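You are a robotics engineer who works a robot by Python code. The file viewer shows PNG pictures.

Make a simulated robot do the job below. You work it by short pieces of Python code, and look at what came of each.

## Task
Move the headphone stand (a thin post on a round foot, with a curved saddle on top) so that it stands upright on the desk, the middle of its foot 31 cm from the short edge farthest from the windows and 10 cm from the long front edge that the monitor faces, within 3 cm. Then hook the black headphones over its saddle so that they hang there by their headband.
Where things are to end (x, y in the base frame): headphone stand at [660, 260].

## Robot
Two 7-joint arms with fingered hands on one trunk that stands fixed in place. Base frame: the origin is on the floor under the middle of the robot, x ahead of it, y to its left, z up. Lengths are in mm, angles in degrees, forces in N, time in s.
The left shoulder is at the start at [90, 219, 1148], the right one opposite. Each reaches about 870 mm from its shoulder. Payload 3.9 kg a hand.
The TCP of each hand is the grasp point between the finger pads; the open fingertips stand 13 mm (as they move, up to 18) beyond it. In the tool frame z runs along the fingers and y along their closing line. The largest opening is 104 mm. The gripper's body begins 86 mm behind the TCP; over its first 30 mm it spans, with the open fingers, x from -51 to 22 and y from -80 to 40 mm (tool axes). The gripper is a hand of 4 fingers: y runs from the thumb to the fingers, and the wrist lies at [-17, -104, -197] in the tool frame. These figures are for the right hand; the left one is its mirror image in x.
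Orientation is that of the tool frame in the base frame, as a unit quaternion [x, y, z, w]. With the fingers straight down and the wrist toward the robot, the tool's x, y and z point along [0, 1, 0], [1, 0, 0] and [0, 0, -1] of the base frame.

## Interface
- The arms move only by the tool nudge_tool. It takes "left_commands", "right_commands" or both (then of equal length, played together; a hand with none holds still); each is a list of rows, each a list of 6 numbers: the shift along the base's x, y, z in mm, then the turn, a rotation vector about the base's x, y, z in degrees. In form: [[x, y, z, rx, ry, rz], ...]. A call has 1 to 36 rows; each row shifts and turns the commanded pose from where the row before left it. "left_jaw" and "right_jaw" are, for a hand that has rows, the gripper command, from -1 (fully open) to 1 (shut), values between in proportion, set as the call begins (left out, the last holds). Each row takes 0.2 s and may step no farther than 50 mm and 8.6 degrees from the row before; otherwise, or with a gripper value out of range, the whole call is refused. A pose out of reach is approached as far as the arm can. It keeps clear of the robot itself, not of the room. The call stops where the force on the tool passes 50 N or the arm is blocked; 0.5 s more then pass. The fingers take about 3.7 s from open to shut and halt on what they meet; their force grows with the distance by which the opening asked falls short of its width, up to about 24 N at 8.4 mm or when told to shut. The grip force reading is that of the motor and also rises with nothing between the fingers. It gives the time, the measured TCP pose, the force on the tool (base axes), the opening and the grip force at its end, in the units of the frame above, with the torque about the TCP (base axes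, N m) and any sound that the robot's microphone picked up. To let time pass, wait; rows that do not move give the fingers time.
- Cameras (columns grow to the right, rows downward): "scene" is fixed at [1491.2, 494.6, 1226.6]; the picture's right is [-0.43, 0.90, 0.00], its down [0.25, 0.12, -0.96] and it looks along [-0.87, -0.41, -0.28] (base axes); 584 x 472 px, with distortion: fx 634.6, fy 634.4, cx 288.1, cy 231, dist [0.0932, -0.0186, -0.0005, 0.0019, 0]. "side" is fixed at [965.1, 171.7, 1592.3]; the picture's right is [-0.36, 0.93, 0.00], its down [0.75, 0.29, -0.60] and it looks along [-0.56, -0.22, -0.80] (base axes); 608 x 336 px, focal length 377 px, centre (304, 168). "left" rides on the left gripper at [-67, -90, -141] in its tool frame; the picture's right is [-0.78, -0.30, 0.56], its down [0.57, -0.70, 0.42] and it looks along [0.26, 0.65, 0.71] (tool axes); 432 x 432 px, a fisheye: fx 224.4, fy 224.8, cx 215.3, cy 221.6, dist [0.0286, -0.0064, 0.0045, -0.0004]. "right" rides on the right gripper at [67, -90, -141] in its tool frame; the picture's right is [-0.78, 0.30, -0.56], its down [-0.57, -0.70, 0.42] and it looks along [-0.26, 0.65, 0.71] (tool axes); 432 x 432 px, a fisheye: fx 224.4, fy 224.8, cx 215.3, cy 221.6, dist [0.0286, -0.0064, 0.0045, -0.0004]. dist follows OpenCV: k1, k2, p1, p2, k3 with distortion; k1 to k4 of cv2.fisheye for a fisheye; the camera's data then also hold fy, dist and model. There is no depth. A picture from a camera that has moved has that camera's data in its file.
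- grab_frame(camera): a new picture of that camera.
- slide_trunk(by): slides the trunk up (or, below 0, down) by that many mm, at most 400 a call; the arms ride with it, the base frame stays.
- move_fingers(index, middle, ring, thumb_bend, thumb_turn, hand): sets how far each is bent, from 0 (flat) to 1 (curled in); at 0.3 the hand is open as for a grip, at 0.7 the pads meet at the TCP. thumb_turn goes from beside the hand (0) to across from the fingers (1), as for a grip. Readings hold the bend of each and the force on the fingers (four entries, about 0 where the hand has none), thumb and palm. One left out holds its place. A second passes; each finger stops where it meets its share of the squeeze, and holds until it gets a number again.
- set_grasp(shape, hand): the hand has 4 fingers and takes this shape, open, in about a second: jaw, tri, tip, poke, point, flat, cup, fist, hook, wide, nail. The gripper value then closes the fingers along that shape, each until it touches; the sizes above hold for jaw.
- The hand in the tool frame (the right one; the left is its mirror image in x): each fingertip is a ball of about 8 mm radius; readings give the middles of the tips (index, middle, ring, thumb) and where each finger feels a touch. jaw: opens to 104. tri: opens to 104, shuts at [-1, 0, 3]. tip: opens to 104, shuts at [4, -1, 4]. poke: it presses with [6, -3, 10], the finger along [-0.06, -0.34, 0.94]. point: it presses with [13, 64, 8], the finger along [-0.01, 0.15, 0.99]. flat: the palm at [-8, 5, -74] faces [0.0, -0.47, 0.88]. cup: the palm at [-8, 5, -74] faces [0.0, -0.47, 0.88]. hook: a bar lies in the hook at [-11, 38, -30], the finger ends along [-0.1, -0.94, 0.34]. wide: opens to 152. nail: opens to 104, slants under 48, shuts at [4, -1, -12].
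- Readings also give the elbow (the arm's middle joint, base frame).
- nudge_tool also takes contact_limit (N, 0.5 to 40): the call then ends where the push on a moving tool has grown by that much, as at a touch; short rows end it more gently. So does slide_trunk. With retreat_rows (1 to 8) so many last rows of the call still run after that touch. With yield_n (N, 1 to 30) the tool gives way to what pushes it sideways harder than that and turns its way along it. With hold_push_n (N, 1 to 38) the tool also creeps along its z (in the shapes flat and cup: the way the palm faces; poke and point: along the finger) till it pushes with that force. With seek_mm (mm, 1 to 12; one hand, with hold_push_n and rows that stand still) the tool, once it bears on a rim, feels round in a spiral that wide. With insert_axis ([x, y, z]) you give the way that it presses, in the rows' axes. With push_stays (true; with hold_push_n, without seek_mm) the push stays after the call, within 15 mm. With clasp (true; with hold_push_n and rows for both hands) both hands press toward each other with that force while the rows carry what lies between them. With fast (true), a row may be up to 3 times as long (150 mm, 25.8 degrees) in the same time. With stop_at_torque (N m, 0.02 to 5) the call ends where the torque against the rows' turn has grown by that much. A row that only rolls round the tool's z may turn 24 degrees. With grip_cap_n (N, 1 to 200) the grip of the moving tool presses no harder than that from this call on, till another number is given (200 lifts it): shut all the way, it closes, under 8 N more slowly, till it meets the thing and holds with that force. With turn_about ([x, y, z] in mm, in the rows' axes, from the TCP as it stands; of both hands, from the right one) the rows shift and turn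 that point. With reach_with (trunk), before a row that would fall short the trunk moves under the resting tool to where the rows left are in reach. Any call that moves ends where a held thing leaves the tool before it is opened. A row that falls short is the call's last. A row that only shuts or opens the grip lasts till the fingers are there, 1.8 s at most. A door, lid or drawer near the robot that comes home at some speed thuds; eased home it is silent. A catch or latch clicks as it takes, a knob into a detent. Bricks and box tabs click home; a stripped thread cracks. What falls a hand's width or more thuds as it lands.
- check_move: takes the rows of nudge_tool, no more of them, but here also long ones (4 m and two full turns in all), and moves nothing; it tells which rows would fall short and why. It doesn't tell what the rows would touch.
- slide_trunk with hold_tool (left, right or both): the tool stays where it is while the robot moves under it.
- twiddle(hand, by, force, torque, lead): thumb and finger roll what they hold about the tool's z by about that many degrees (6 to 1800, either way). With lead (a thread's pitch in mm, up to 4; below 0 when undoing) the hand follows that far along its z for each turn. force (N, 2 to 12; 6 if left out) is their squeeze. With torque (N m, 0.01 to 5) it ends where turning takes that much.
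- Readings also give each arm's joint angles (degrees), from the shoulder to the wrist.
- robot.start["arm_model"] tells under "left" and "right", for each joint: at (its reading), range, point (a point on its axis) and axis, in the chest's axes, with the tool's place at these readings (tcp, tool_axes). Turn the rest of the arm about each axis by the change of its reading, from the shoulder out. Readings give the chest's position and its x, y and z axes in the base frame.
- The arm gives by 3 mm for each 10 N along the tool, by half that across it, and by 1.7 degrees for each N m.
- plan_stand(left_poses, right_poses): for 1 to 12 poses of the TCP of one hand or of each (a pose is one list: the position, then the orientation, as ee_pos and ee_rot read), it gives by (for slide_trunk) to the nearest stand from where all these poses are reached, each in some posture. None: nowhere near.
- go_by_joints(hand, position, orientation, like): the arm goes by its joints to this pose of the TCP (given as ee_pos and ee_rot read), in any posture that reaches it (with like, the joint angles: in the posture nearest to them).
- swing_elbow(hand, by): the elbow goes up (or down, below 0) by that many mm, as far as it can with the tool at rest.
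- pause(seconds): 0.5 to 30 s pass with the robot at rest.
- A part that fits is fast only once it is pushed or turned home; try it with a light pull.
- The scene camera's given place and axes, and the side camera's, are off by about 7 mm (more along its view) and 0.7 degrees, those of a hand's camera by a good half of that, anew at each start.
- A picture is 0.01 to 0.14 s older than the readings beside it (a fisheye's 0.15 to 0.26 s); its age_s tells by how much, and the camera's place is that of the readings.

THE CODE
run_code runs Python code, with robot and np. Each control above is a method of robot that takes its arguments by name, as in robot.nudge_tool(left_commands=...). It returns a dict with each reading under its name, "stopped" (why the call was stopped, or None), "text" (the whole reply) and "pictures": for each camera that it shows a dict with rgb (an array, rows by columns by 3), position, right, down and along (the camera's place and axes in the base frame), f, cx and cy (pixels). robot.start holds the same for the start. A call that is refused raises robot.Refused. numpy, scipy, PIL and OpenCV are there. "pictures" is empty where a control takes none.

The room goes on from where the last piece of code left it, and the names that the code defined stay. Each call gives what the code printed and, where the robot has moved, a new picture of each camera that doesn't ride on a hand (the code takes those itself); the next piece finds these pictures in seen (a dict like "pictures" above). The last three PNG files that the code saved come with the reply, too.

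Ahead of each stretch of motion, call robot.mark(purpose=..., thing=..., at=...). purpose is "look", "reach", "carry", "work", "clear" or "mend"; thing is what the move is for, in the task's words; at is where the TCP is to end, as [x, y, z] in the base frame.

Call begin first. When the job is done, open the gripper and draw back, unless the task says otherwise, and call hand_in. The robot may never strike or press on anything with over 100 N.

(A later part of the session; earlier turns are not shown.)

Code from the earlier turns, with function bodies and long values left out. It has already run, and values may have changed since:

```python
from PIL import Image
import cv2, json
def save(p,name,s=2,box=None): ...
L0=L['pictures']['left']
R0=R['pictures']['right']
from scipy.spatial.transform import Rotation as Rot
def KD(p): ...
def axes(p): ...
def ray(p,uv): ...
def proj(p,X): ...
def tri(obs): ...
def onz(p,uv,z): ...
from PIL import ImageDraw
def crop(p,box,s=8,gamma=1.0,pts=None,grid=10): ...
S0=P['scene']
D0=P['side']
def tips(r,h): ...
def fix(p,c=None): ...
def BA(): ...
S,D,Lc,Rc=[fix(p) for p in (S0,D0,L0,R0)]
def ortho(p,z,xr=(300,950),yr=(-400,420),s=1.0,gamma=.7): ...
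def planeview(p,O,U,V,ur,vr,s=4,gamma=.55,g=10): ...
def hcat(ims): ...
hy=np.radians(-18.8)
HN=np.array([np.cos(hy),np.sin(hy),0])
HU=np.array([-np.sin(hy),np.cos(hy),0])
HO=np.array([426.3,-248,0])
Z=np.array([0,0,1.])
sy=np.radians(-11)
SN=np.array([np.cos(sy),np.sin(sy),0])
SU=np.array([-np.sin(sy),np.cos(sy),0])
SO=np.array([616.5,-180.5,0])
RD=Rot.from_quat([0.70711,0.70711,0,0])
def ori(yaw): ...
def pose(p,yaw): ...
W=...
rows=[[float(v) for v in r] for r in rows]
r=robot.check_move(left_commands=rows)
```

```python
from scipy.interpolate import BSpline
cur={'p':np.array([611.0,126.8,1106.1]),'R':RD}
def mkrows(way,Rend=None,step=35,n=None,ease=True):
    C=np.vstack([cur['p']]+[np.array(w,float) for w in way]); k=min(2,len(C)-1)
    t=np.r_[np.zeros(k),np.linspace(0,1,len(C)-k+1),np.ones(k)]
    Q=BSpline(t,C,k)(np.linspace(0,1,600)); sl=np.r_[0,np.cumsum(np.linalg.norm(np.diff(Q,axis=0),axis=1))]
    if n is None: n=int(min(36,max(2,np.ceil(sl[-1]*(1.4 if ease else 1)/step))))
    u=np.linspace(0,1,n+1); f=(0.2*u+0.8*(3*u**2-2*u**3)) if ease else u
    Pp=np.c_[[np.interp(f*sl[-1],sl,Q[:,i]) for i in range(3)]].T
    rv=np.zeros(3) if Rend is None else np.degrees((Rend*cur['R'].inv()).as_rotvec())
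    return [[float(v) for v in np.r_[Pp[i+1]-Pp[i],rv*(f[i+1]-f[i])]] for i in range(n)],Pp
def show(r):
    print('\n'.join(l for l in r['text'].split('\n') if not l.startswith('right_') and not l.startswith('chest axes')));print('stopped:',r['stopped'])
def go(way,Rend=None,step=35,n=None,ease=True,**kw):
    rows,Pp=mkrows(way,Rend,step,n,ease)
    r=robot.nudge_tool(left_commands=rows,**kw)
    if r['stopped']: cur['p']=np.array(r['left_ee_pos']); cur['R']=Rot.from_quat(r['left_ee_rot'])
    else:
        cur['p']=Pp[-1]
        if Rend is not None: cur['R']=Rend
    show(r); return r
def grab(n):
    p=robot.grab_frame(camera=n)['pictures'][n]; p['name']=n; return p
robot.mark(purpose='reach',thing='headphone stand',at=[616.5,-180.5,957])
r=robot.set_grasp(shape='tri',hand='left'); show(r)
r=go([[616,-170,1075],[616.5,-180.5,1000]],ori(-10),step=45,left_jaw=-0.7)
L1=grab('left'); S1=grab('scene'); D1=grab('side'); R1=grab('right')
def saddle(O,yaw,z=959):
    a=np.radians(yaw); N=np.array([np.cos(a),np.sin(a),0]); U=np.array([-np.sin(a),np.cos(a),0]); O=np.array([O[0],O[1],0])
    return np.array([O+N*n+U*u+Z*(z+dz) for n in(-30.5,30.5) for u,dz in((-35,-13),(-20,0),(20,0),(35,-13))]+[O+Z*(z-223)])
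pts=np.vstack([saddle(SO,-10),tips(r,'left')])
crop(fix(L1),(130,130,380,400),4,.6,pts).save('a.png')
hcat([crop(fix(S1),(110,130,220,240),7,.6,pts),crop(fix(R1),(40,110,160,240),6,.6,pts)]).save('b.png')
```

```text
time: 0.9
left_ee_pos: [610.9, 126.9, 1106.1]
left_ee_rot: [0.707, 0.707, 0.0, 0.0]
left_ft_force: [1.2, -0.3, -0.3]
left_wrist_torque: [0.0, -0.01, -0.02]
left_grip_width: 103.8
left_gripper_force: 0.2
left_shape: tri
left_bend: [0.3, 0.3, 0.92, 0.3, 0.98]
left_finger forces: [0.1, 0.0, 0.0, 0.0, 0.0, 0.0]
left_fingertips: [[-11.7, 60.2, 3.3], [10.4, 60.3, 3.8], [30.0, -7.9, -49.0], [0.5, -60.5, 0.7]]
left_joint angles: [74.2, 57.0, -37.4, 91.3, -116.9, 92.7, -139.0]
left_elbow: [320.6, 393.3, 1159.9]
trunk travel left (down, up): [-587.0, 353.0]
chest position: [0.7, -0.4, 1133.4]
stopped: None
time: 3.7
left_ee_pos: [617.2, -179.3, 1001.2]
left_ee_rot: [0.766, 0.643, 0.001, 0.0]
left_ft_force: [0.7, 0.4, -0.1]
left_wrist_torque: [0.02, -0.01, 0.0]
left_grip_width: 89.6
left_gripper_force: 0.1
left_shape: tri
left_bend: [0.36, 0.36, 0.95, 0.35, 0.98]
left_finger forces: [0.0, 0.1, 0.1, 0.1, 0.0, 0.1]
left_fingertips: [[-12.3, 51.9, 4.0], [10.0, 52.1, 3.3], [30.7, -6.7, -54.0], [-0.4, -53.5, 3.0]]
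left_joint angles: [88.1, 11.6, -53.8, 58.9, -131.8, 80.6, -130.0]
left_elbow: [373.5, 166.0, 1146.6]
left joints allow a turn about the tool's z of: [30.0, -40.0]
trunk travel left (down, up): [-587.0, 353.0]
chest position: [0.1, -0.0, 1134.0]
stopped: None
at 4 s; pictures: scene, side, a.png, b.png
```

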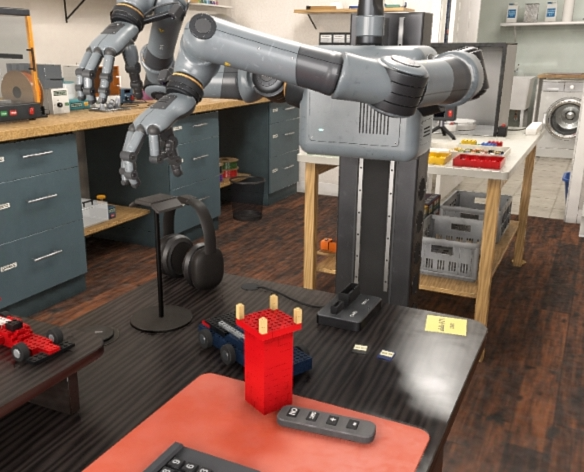

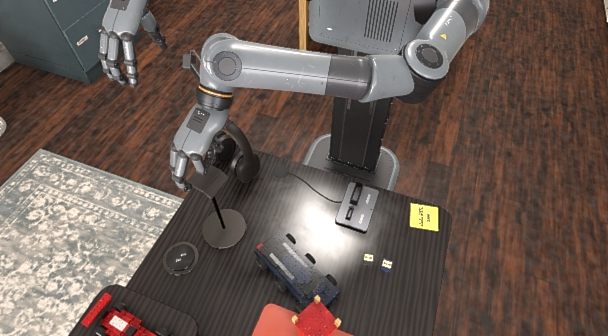

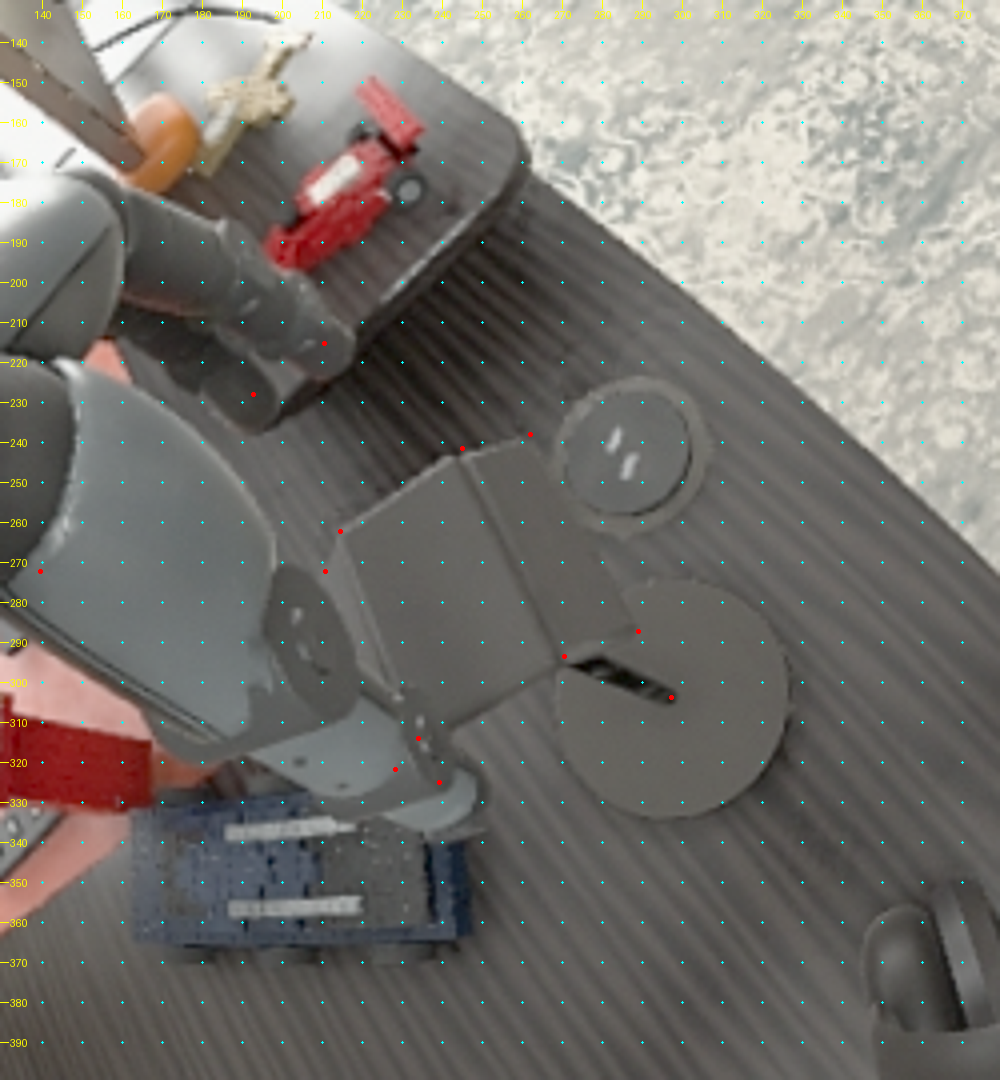

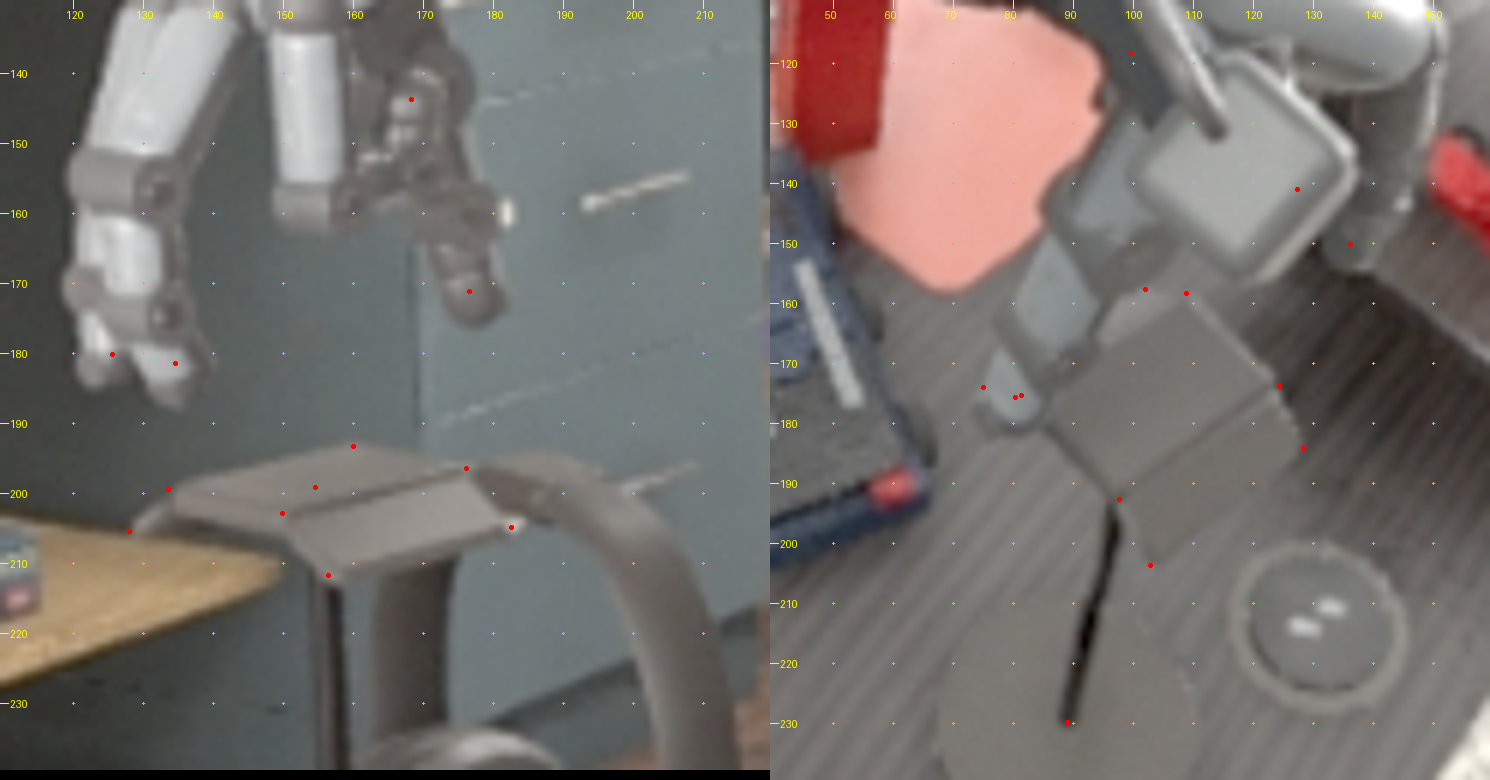

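```python
r=go([[616.2,-180.3,955.5]],step=20,left_jaw=-0.5)
r=robot.nudge_tool(left_commands=[[0]*6],left_jaw=1); show(r)
L2=grab('left'); S2=grab('scene'); R2=grab('right')
pts=np.vstack([saddle(SO,-10),tips(r,'left')])
crop(fix(L2),(130,130,380,400),4,.6,pts).save('a.png')
hcat([crop(fix(S2),(110,150,220,340),6,.6,pts),crop(fix(R2),(40,110,160,260),6,.6,pts)]).save('b.png')
```

```text
time: 5.0
left_ee_pos: [616.3, -182.3, 956.5]
left_ee_rot: [0.766, 0.643, 0.0, -0.001]
left_ft_force: [0.5, 0.4, -1.0]
left_wrist_torque: [0.0, 0.02, -0.02]
left_grip_width: 75.9
left_gripper_force: 0.2
left_shape: tri
left_bend: [0.4, 0.4, 0.95, 0.42, 0.99]
left_finger forces: [0.1, 0.0, 0.1, 0.0, 0.1, 0.0]
left_fingertips: [[-11.7, 45.9, 4.3], [10.7, 46.8, 4.1], [30.7, -6.7, -54.0], [0.8, -47.9, 3.3]]
left_joint angles: [84.3, 10.6, -55.7, 59.4, -134.4, 77.8, -128.4]
left_elbow: [375.7, 166.0, 1123.2]
left joints allow a turn about the tool's z of: [30.0, -40.0]
trunk travel left (down, up): [-587.0, 353.0]
chest position: [0.7, -0.4, 1134.2]
stopped: None
time: 6.7
left_ee_pos: [616.0, -182.5, 956.2]
left_ee_rot: [0.766, 0.643, 0.0, -0.001]
left_ft_force: [-0.8, -0.7, 0.4]
left_mean force: [-0.36, -0.08, 0.0]
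left_wrist_torque: [0.02, 0.08, 0.04]
left_grip_width: 53.4
left_gripper_force: 23.6
left_shape: tri
left_bend: [0.48, 0.48, 0.99, 0.52, 1.0]
left_finger forces: [11.7, 11.4, 0.0, 0.0, 23.8, 0.0]
left_fingertips: [[-10.6, 36.3, 3.6], [11.4, 38.0, 3.7], [30.2, -6.9, -60.2], [0.8, -35.7, 2.7]]
left_touch: [[-10.9, 31.9, 2.9], [10.7, 32.0, 3.7], -, [0.1, -29.8, 2.2]]
left_joint angles: [84.3, 10.5, -55.7, 59.3, -134.4, 77.8, -128.4]
left_elbow: [373.8, 166.6, 1124.9]
left joints allow a turn about the tool's z of: [30.0, -40.0]
trunk travel left (down, up): [-587.0, 353.0]
chest position: [0.6, -0.5, 1134.2]
stopped: None
at 7 s; pictures: scene, side, a.png, b.png
```

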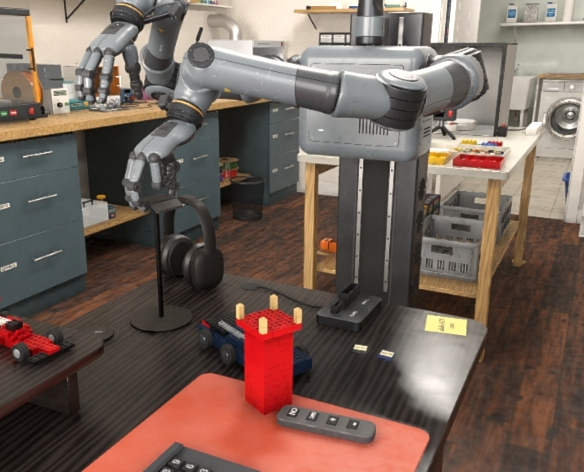

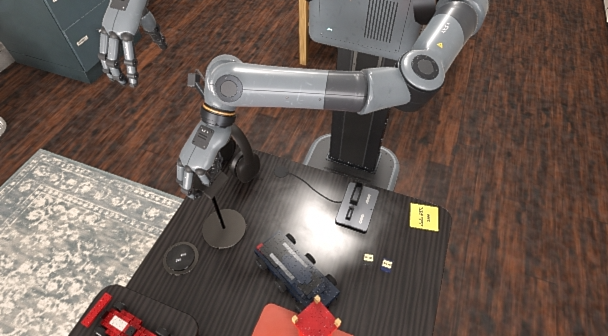

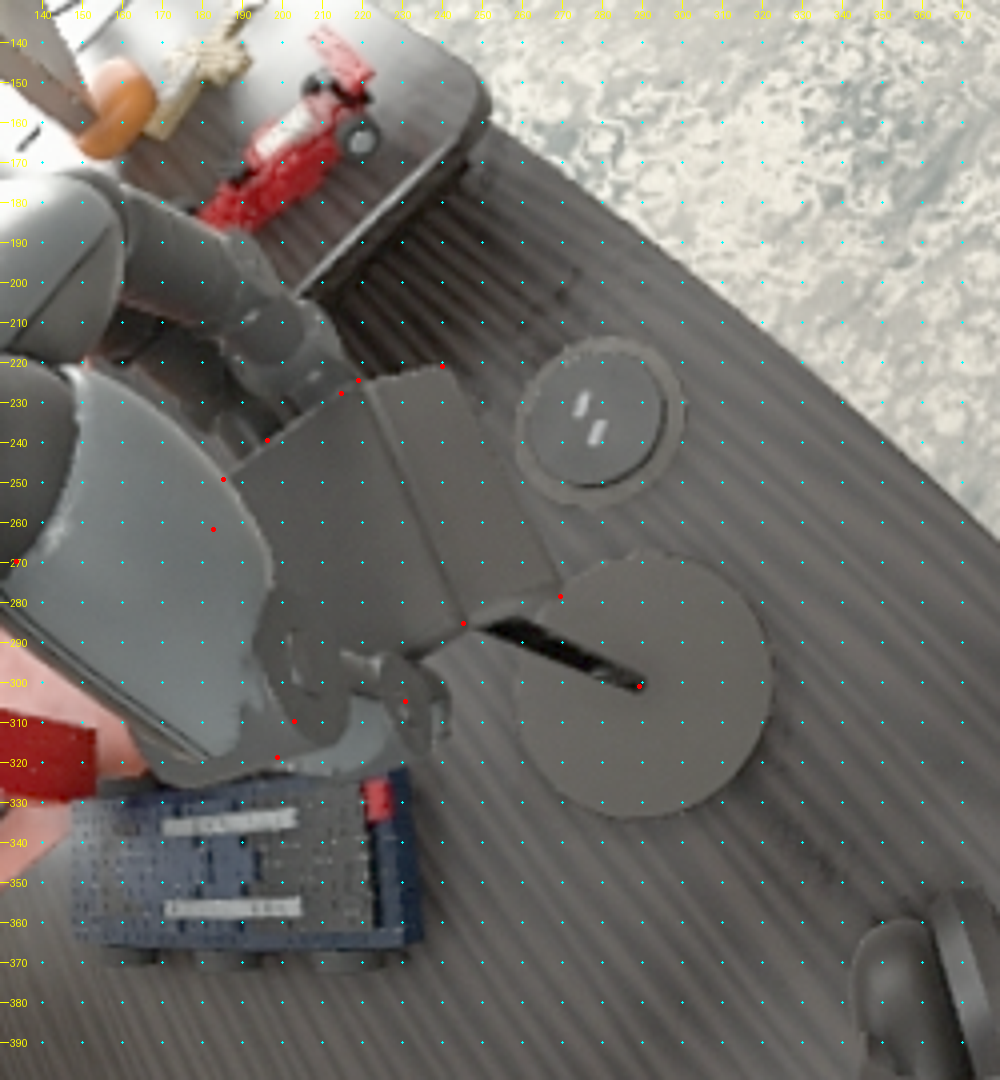

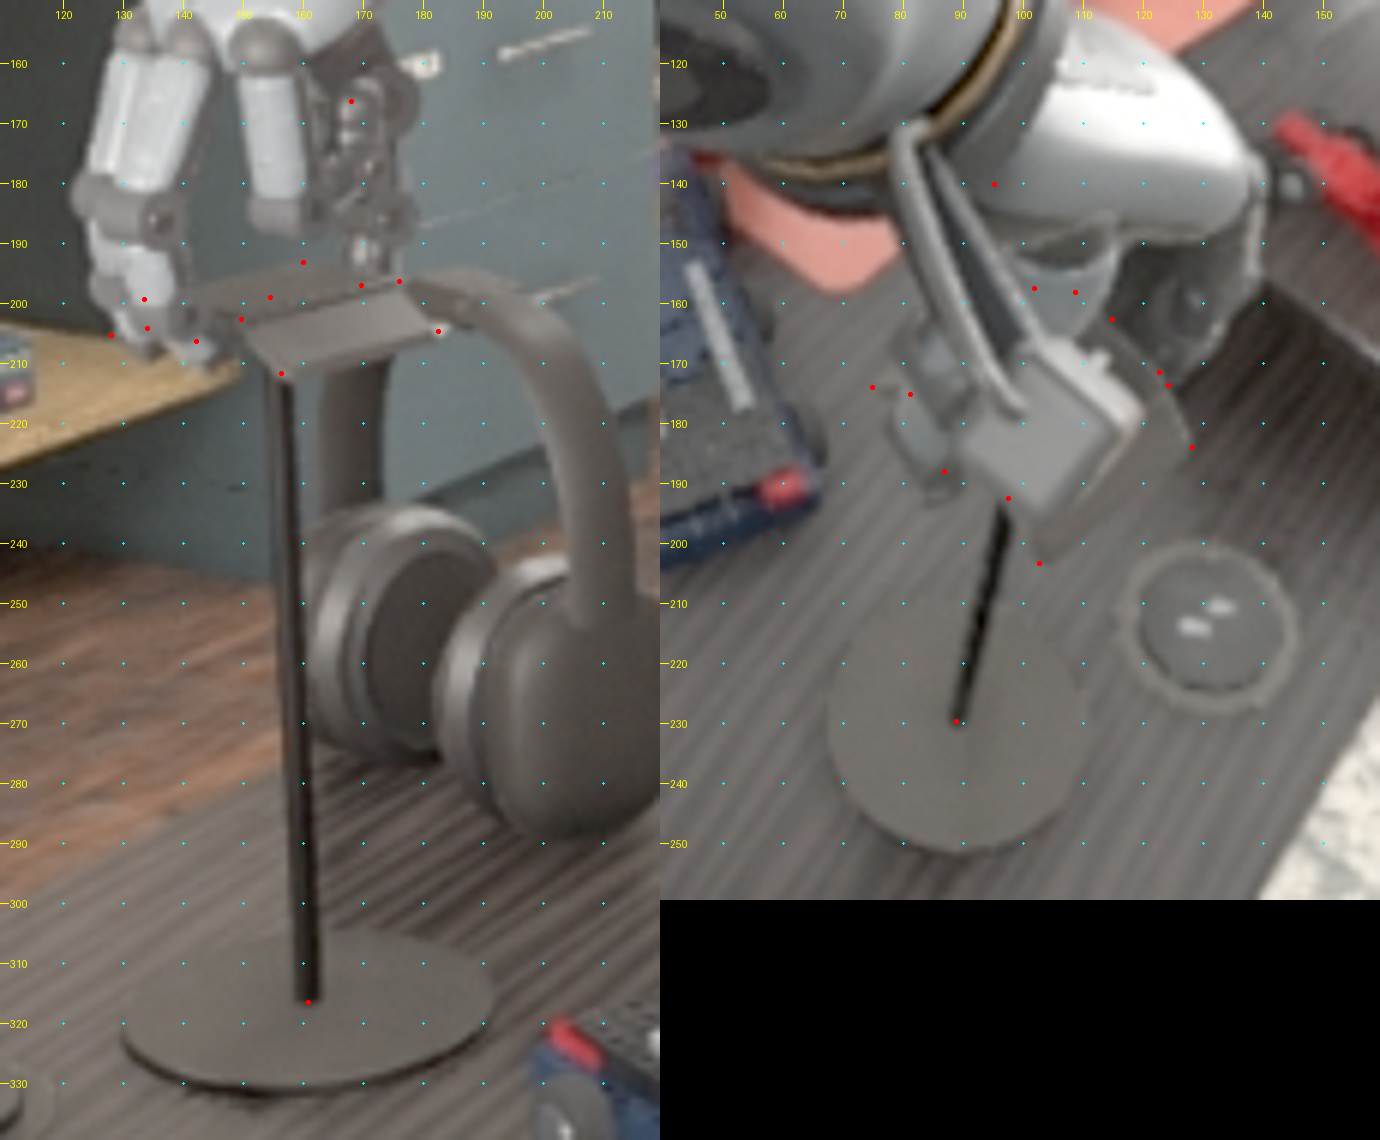

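```python
robot.mark(purpose='carry',thing='headphone stand',at=[660,260,956])
r=go([[616.2,-180.3,1045]],step=18)
L3=grab('left'); S3=grab('scene')
pts=np.vstack([saddle(SO,-10,959+89.5),tips(r,'left')])
hcat([crop(fix(L3),(130,130,380,400),3,.6,pts),crop(fix(S3),(100,100,320,380),3,.6,pts,20)]).save('a.png')
```

```text
time: 8.4
left_ee_pos: [615.8, -179.1, 1033.6]
left_ee_rot: [0.766, 0.643, 0.0, 0.0]
left_ft_force: [0.0, -0.9, 0.3]
left_wrist_torque: [0.0, 0.01, 0.02]
left_grip_width: 12.6
left_gripper_force: 0.1
left_shape: tri
left_bend: [0.64, 0.64, 0.95, 0.66, 1.0]
left_finger forces: [0.0, 0.0, 0.1, 0.0, 0.0, 0.0]
left_fingertips: [[-8.1, 16.3, 3.6], [11.0, 15.1, 3.5], [30.1, -7.3, -53.3], [0.2, -12.6, 2.8]]
left_joint angles: [91.4, 11.9, -52.3, 57.5, -129.7, 82.8, -131.3]
left_elbow: [375.7, 163.0, 1163.7]
left joints allow a turn about the tool's z of: [30.0, -40.0]
trunk travel left (down, up): [-586.0, 354.0]
chest position: [0.6, -0.3, 1134.2]
stopped in row 6 (left hand): the held thing left the tool; the commanded pose is now the measured one
stopped: stopped in row 6 (left hand): the held thing left the tool; the commanded pose is now the measured one
at 9 s; pictures: scene, side, a.png
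```

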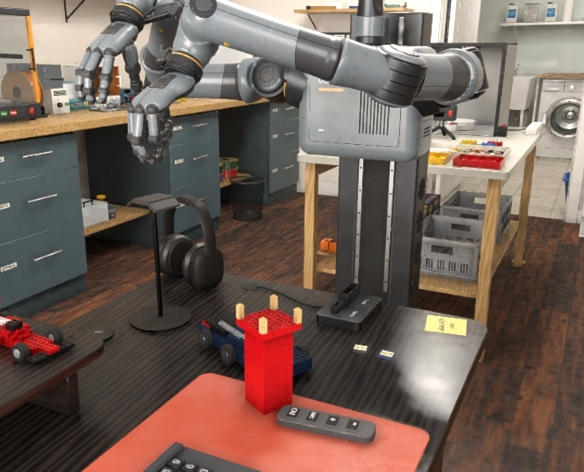

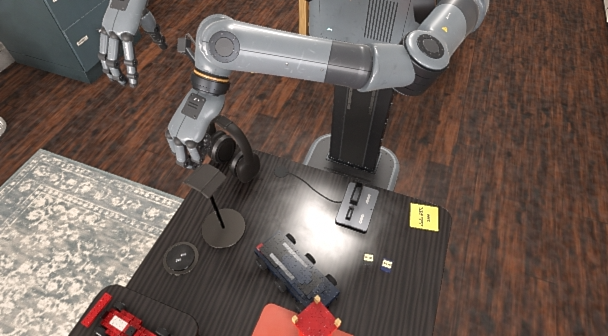

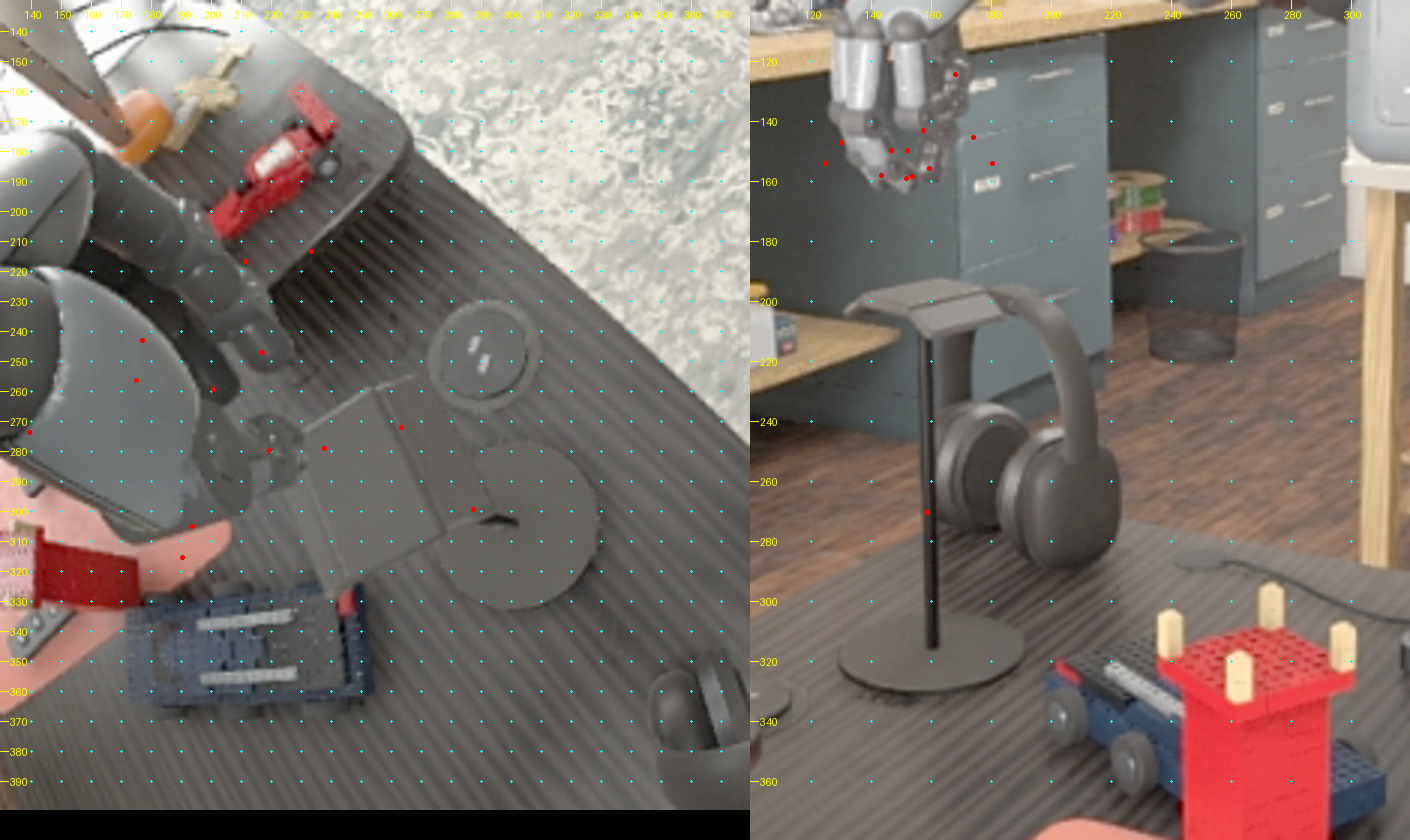

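```python
D3=grab('side'); R3=grab('right')
pts=saddle(SO,-10)
hcat([crop(fix(L3),(210,240,330,350),7,.6,pts),crop(fix(S3),(115,170,195,225),9,.6,pts)]).save('a.png')
hcat([crop(fix(L2),(150,175,275,335),6,.5),crop(fix(L1),(150,175,275,345),6,.5)]).save('b.png')
hcat([crop(fix(S2),(115,150,195,225),9,.5),crop(fix(S3),(115,100,195,175),9,.5)]).save('c.png')
```

```text
at 9 s; pictures: a.png, b.png, c.png
```

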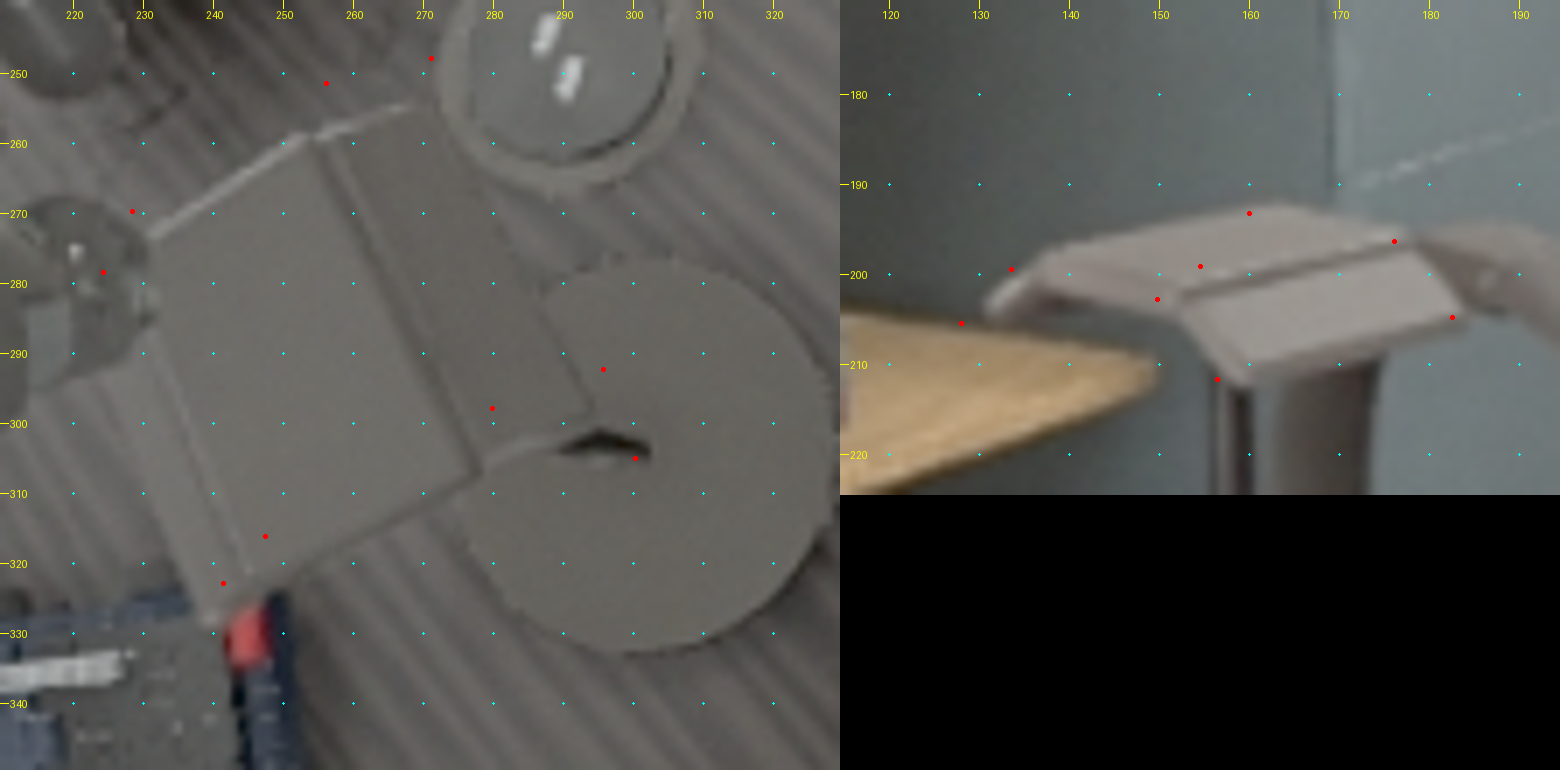

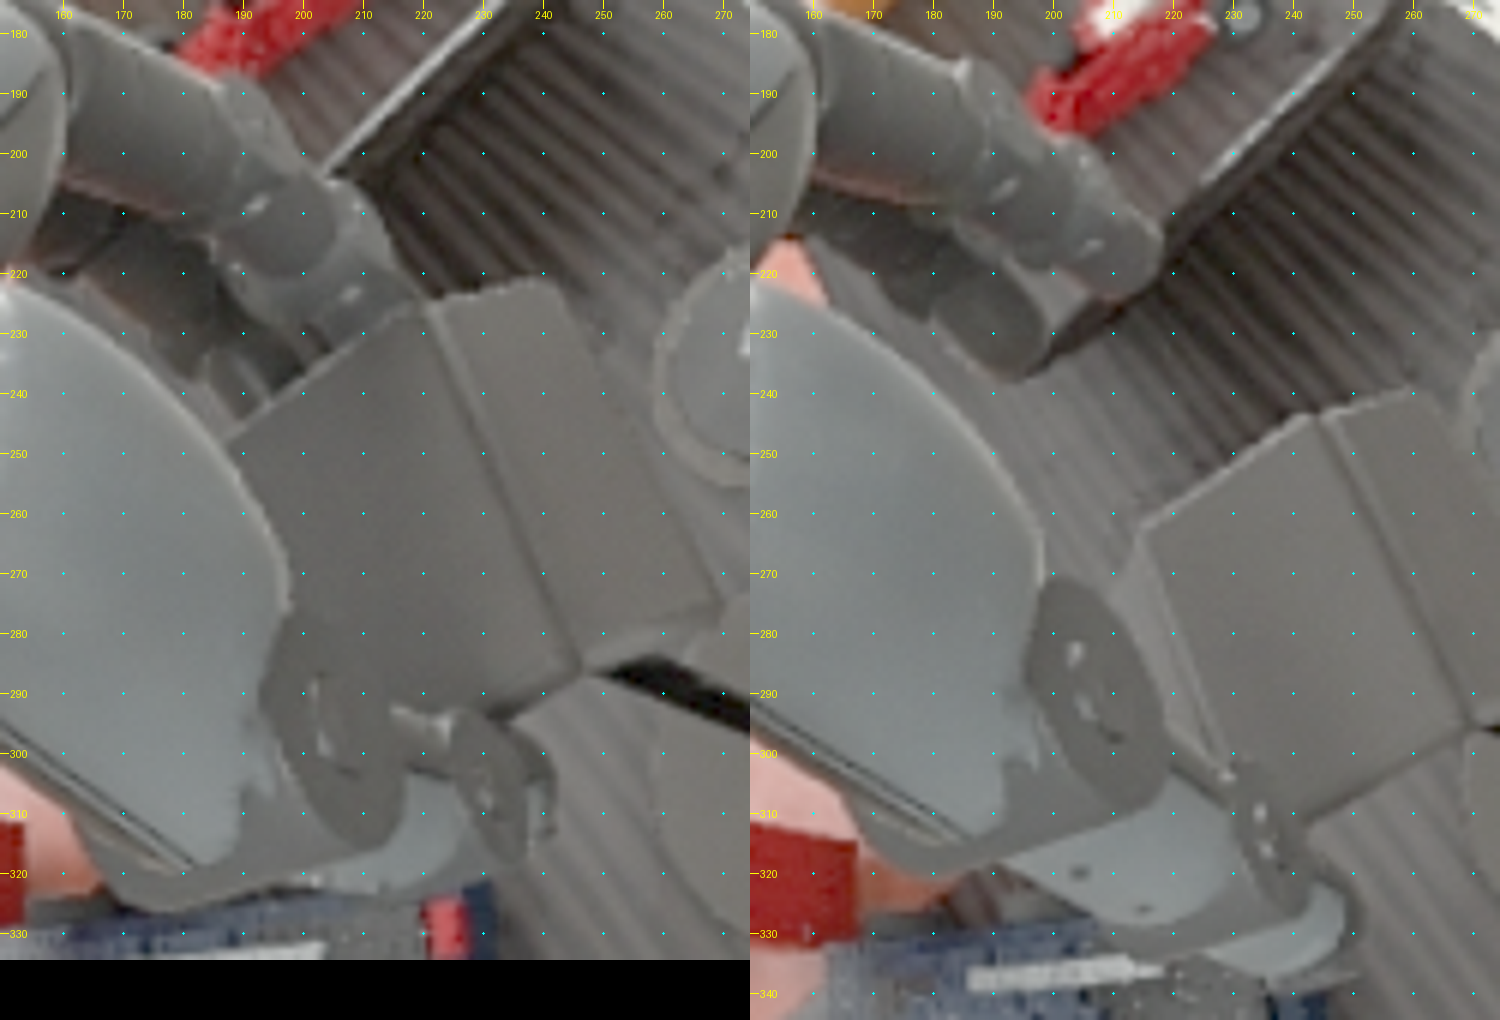

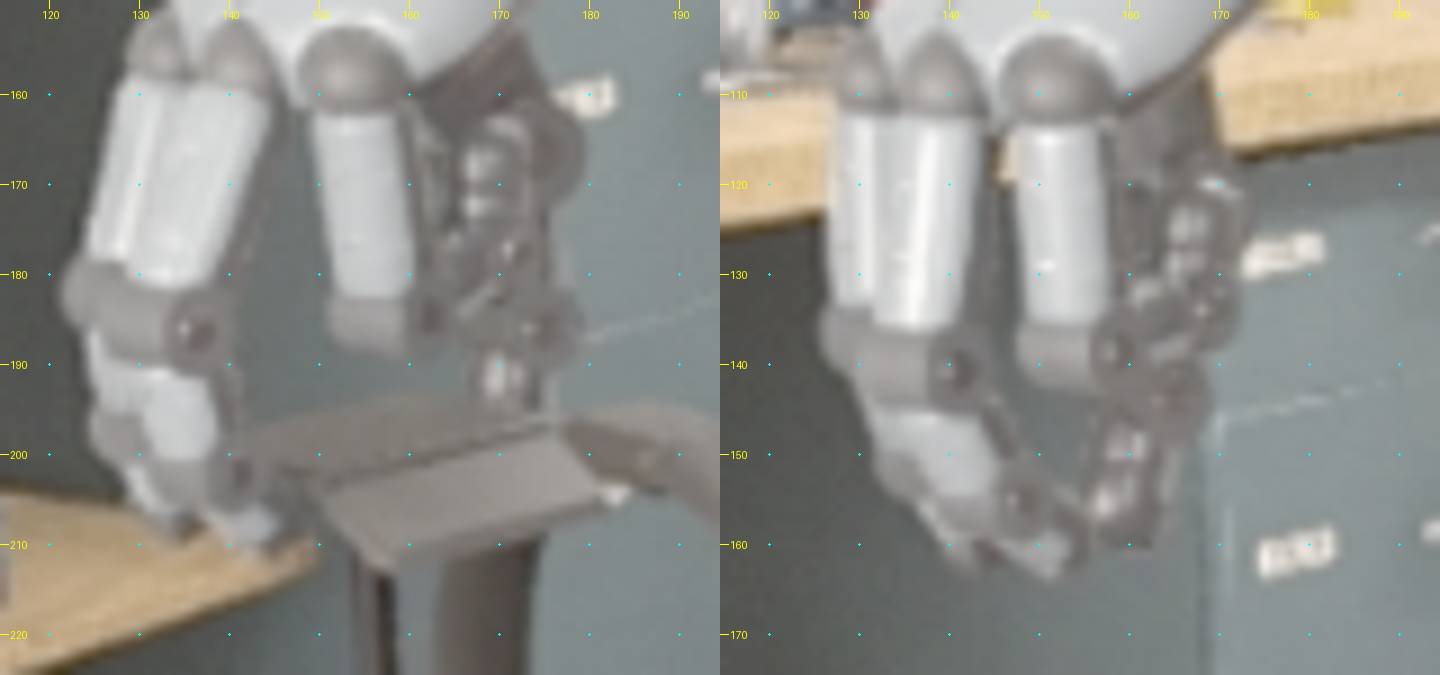

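```python
L4=grab('left'); S4=grab('scene'); D4=grab('side'); R4=grab('right')
pts=saddle(SO,-10)
hcat([crop(fix(L4),(210,240,330,350),7,.6,pts),crop(fix(S4),(115,170,205,340),6,.6,pts)]).save('a.png')
Rt=ori(-10); ex,ey,ez=Rt.as_matrix().T
def intool(p,uv,tcp,xt):
    o,d=ray(fix(p),uv); t=((np.array(tcp)+ex*xt-o)@ex)/(d@ex); return Rt.inv().apply(o+d*t-np.array(tcp))
for nm,p,tcp,q in (('0.36',S1,[617.2,-179.3,1001.2],[(132,157),(133.2,174.5),(178,160)]),('0.48',S2,[616,-182.5,956.2],[(136.3,186),(140.7,202),(174.5,186)]),('0.64',S3,[615.8,-179.1,1033.6],[(140.5,140.5),(147.5,155),(165,143.5)])):
    print(nm,'PIP',intool(p,q[0],tcp,21),'DIP',intool(p,q[1],tcp,20),'thumbIP',intool(p,q[2],tcp,11))
hcat([planeview(fix(p),np.array(tcp)+ex*xt,ey,-ez,(-80,80),(-30,90),s=4) for p,tcp,xt in((S2,[616,-182.5,956.2],11),(S2,[616,-182.5,956.2],0))]).save('b.png')
```

```text
0.36 PIP [ 21.   63.7 -39.6] DIP [ 20.   62.7 -11.1] thumbIP [ 11.  -46.8 -19.1]
0.48 PIP [ 21.   56.4 -35.7] DIP [20.  48.3 -7.2] thumbIP [ 11.  -38.3 -18.5]
0.64 PIP [ 21.   45.6 -31.4] DIP [20.  31.7 -6.2] thumbIP [ 11.  -16.6 -18.8]
at 9 s; pictures: a.png, b.png
```

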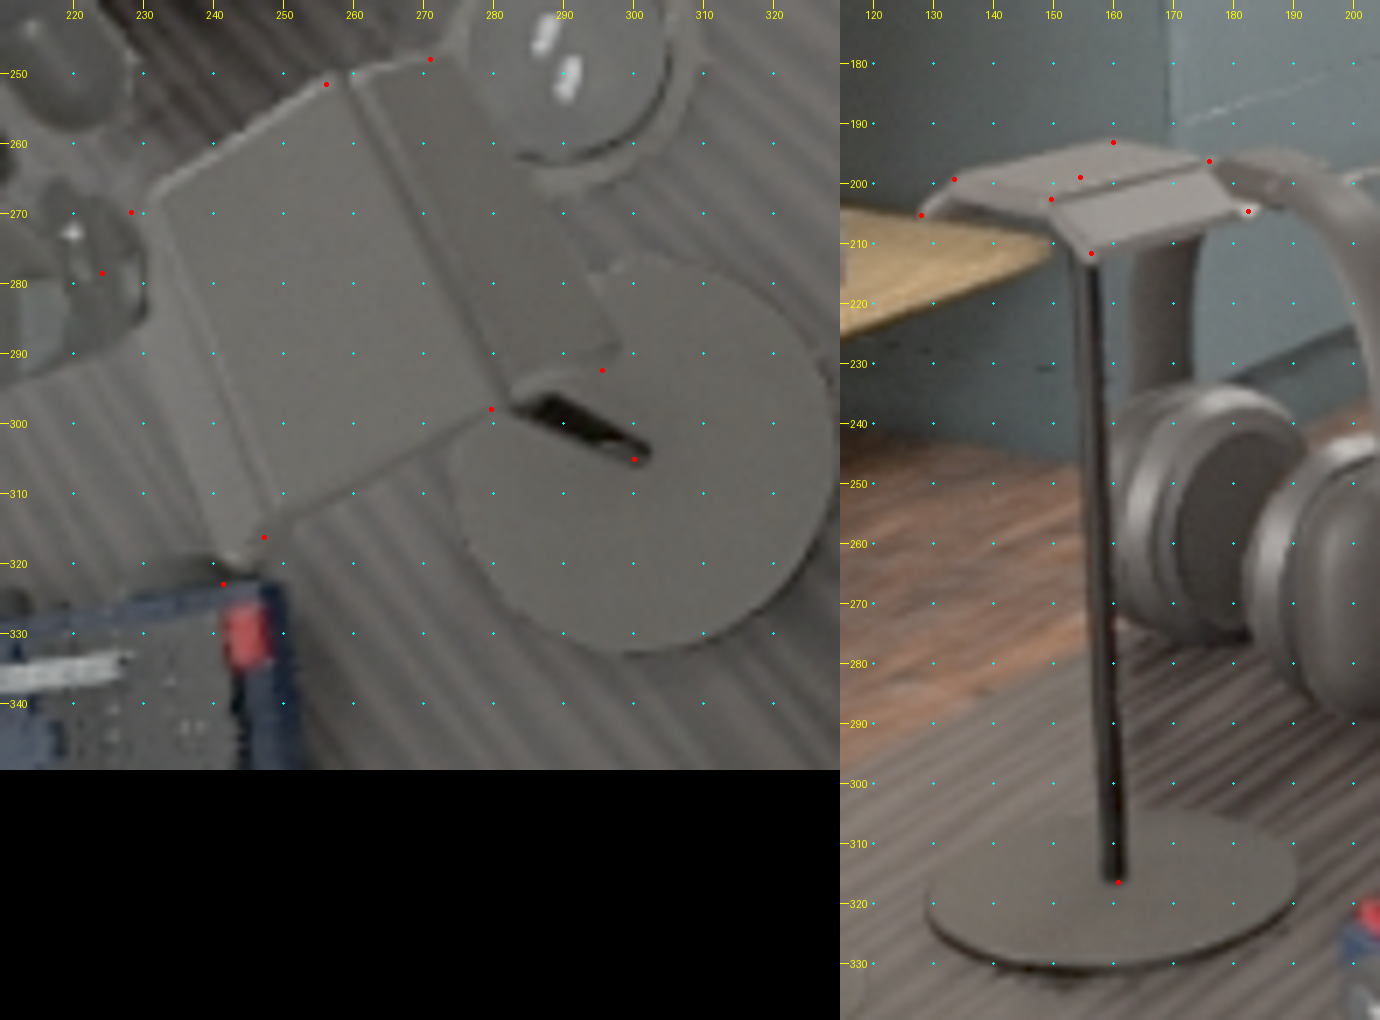

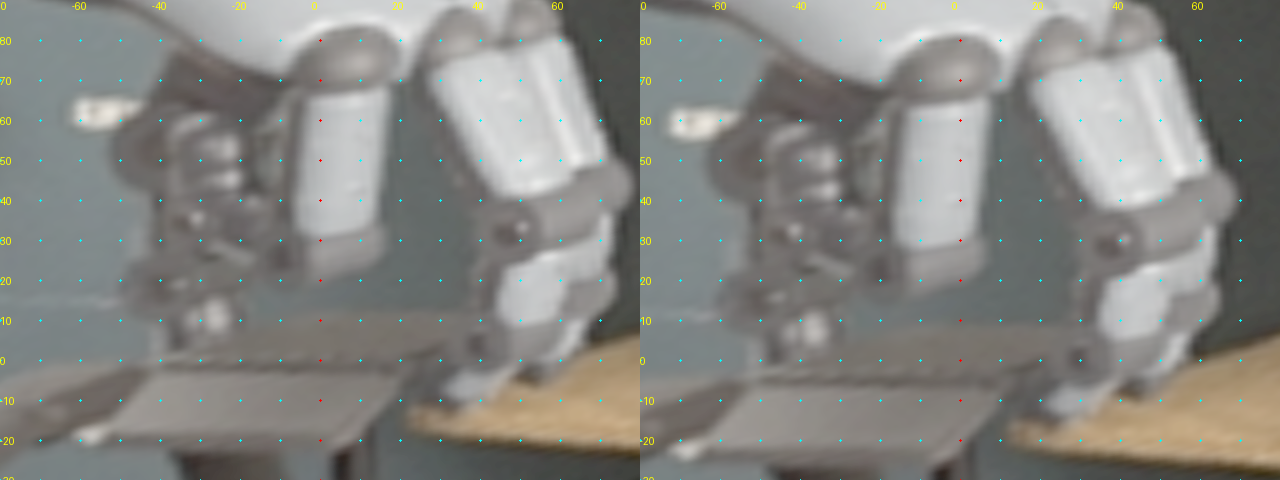

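```python
c=np.array([onz(fix(L4),uv,958.5) for uv in [(258.3,249.5),(231,267.5),(282,297.5),(249,315)]]); print(c,c.mean(0),onz(fix(L4),(301.5,304.5),736))
d=c[0]+c[1]-c[2]-c[3]; print(np.degrees(np.arctan2(d[1],d[0])))
SO2=np.r_[c.mean(0)[:2],0]
G=SO2-ey*4.0+Z*942.5; print(G)
cur['R']=ori(-10)
robot.mark(purpose='mend',thing='headphone stand',at=[float(v) for v in G])
r=go([G+Z*45],n=12,left_jaw=-0.65)
if r['left_grip_width']>78:
    r=go([G],step=18)
    L5=grab('left'); S5=grab('scene')
    pts=np.vstack([saddle(SO2,-10),tips(r,'left')])
    hcat([crop(fix(L5),(150,175,275,345),6,.5,pts),crop(fix(S5),(110,150,200,240),9,.5,pts)]).save('a.png')
```

```text
[[ 643.4 -208.9  958.5]
 [ 650.2 -170.3  958.5]
 [ 582.  -197.   958.5]
 [ 590.1 -157.7  958.5]] [ 616.4 -183.5  958.5] [ 615.8 -183.3  736. ]
-11.350106882451795
[ 612.5 -182.8  942.5]
time: 11.5
left_ee_pos: [612.6, -184.1, 988.4]
left_ee_rot: [0.766, 0.643, 0.0, 0.0]
left_ft_force: [0.5, 0.5, -0.2]
left_wrist_torque: [-0.01, -0.01, -0.02]
left_grip_width: 88.5
left_gripper_force: 0.1
left_shape: tri
left_bend: [0.37, 0.37, 0.95, 0.36, 0.98]
left_finger forces: [0.0, 0.0, 0.0, 0.1, 0.0, 0.0]
left_fingertips: [[-11.0, 49.8, 5.3], [11.1, 51.1, 3.4], [30.1, -7.3, -53.3], [-0.2, -52.0, 3.2]]
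left_joint angles: [87.9, 11.4, -55.6, 59.3, -131.3, 79.8, -128.4]
left_elbow: [373.9, 162.3, 1145.5]
left joints allow a turn about the tool's z of: [30.0, -40.0]
trunk travel left (down, up): [-586.0, 354.0]
chest position: [0.7, -0.4, 1134.2]
stopped: None
time: 12.7
left_ee_pos: [611.6, -183.7, 941.9]
left_ee_rot: [0.766, 0.643, 0.0, 0.0]
left_ft_force: [0.1, -0.3, 0.0]
left_wrist_torque: [0.02, 0.01, -0.01]
left_grip_width: 88.5
left_gripper_force: 0.1
left_shape: tri
left_bend: [0.37, 0.37, 0.95, 0.36, 0.98]
left_finger forces: [0.1, 0.1, 0.0, 0.0, 0.1, 0.1]
left_fingertips: [[-11.0, 49.8, 5.3], [11.1, 51.1, 3.4], [30.1, -7.3, -53.3], [-0.2, -52.0, 3.2]]
left_joint angles: [84.6, 10.8, -58.8, 59.7, -133.0, 76.2, -126.4]
left_elbow: [378.4, 164.4, 1120.9]
left joints allow a turn about the tool's z of: [30.0, -40.0]
trunk travel left (down, up): [-586.0, 354.0]
chest position: [0.7, -0.3, 1134.2]
stopped: None
at 13 s; pictures: scene, side, a.png
```

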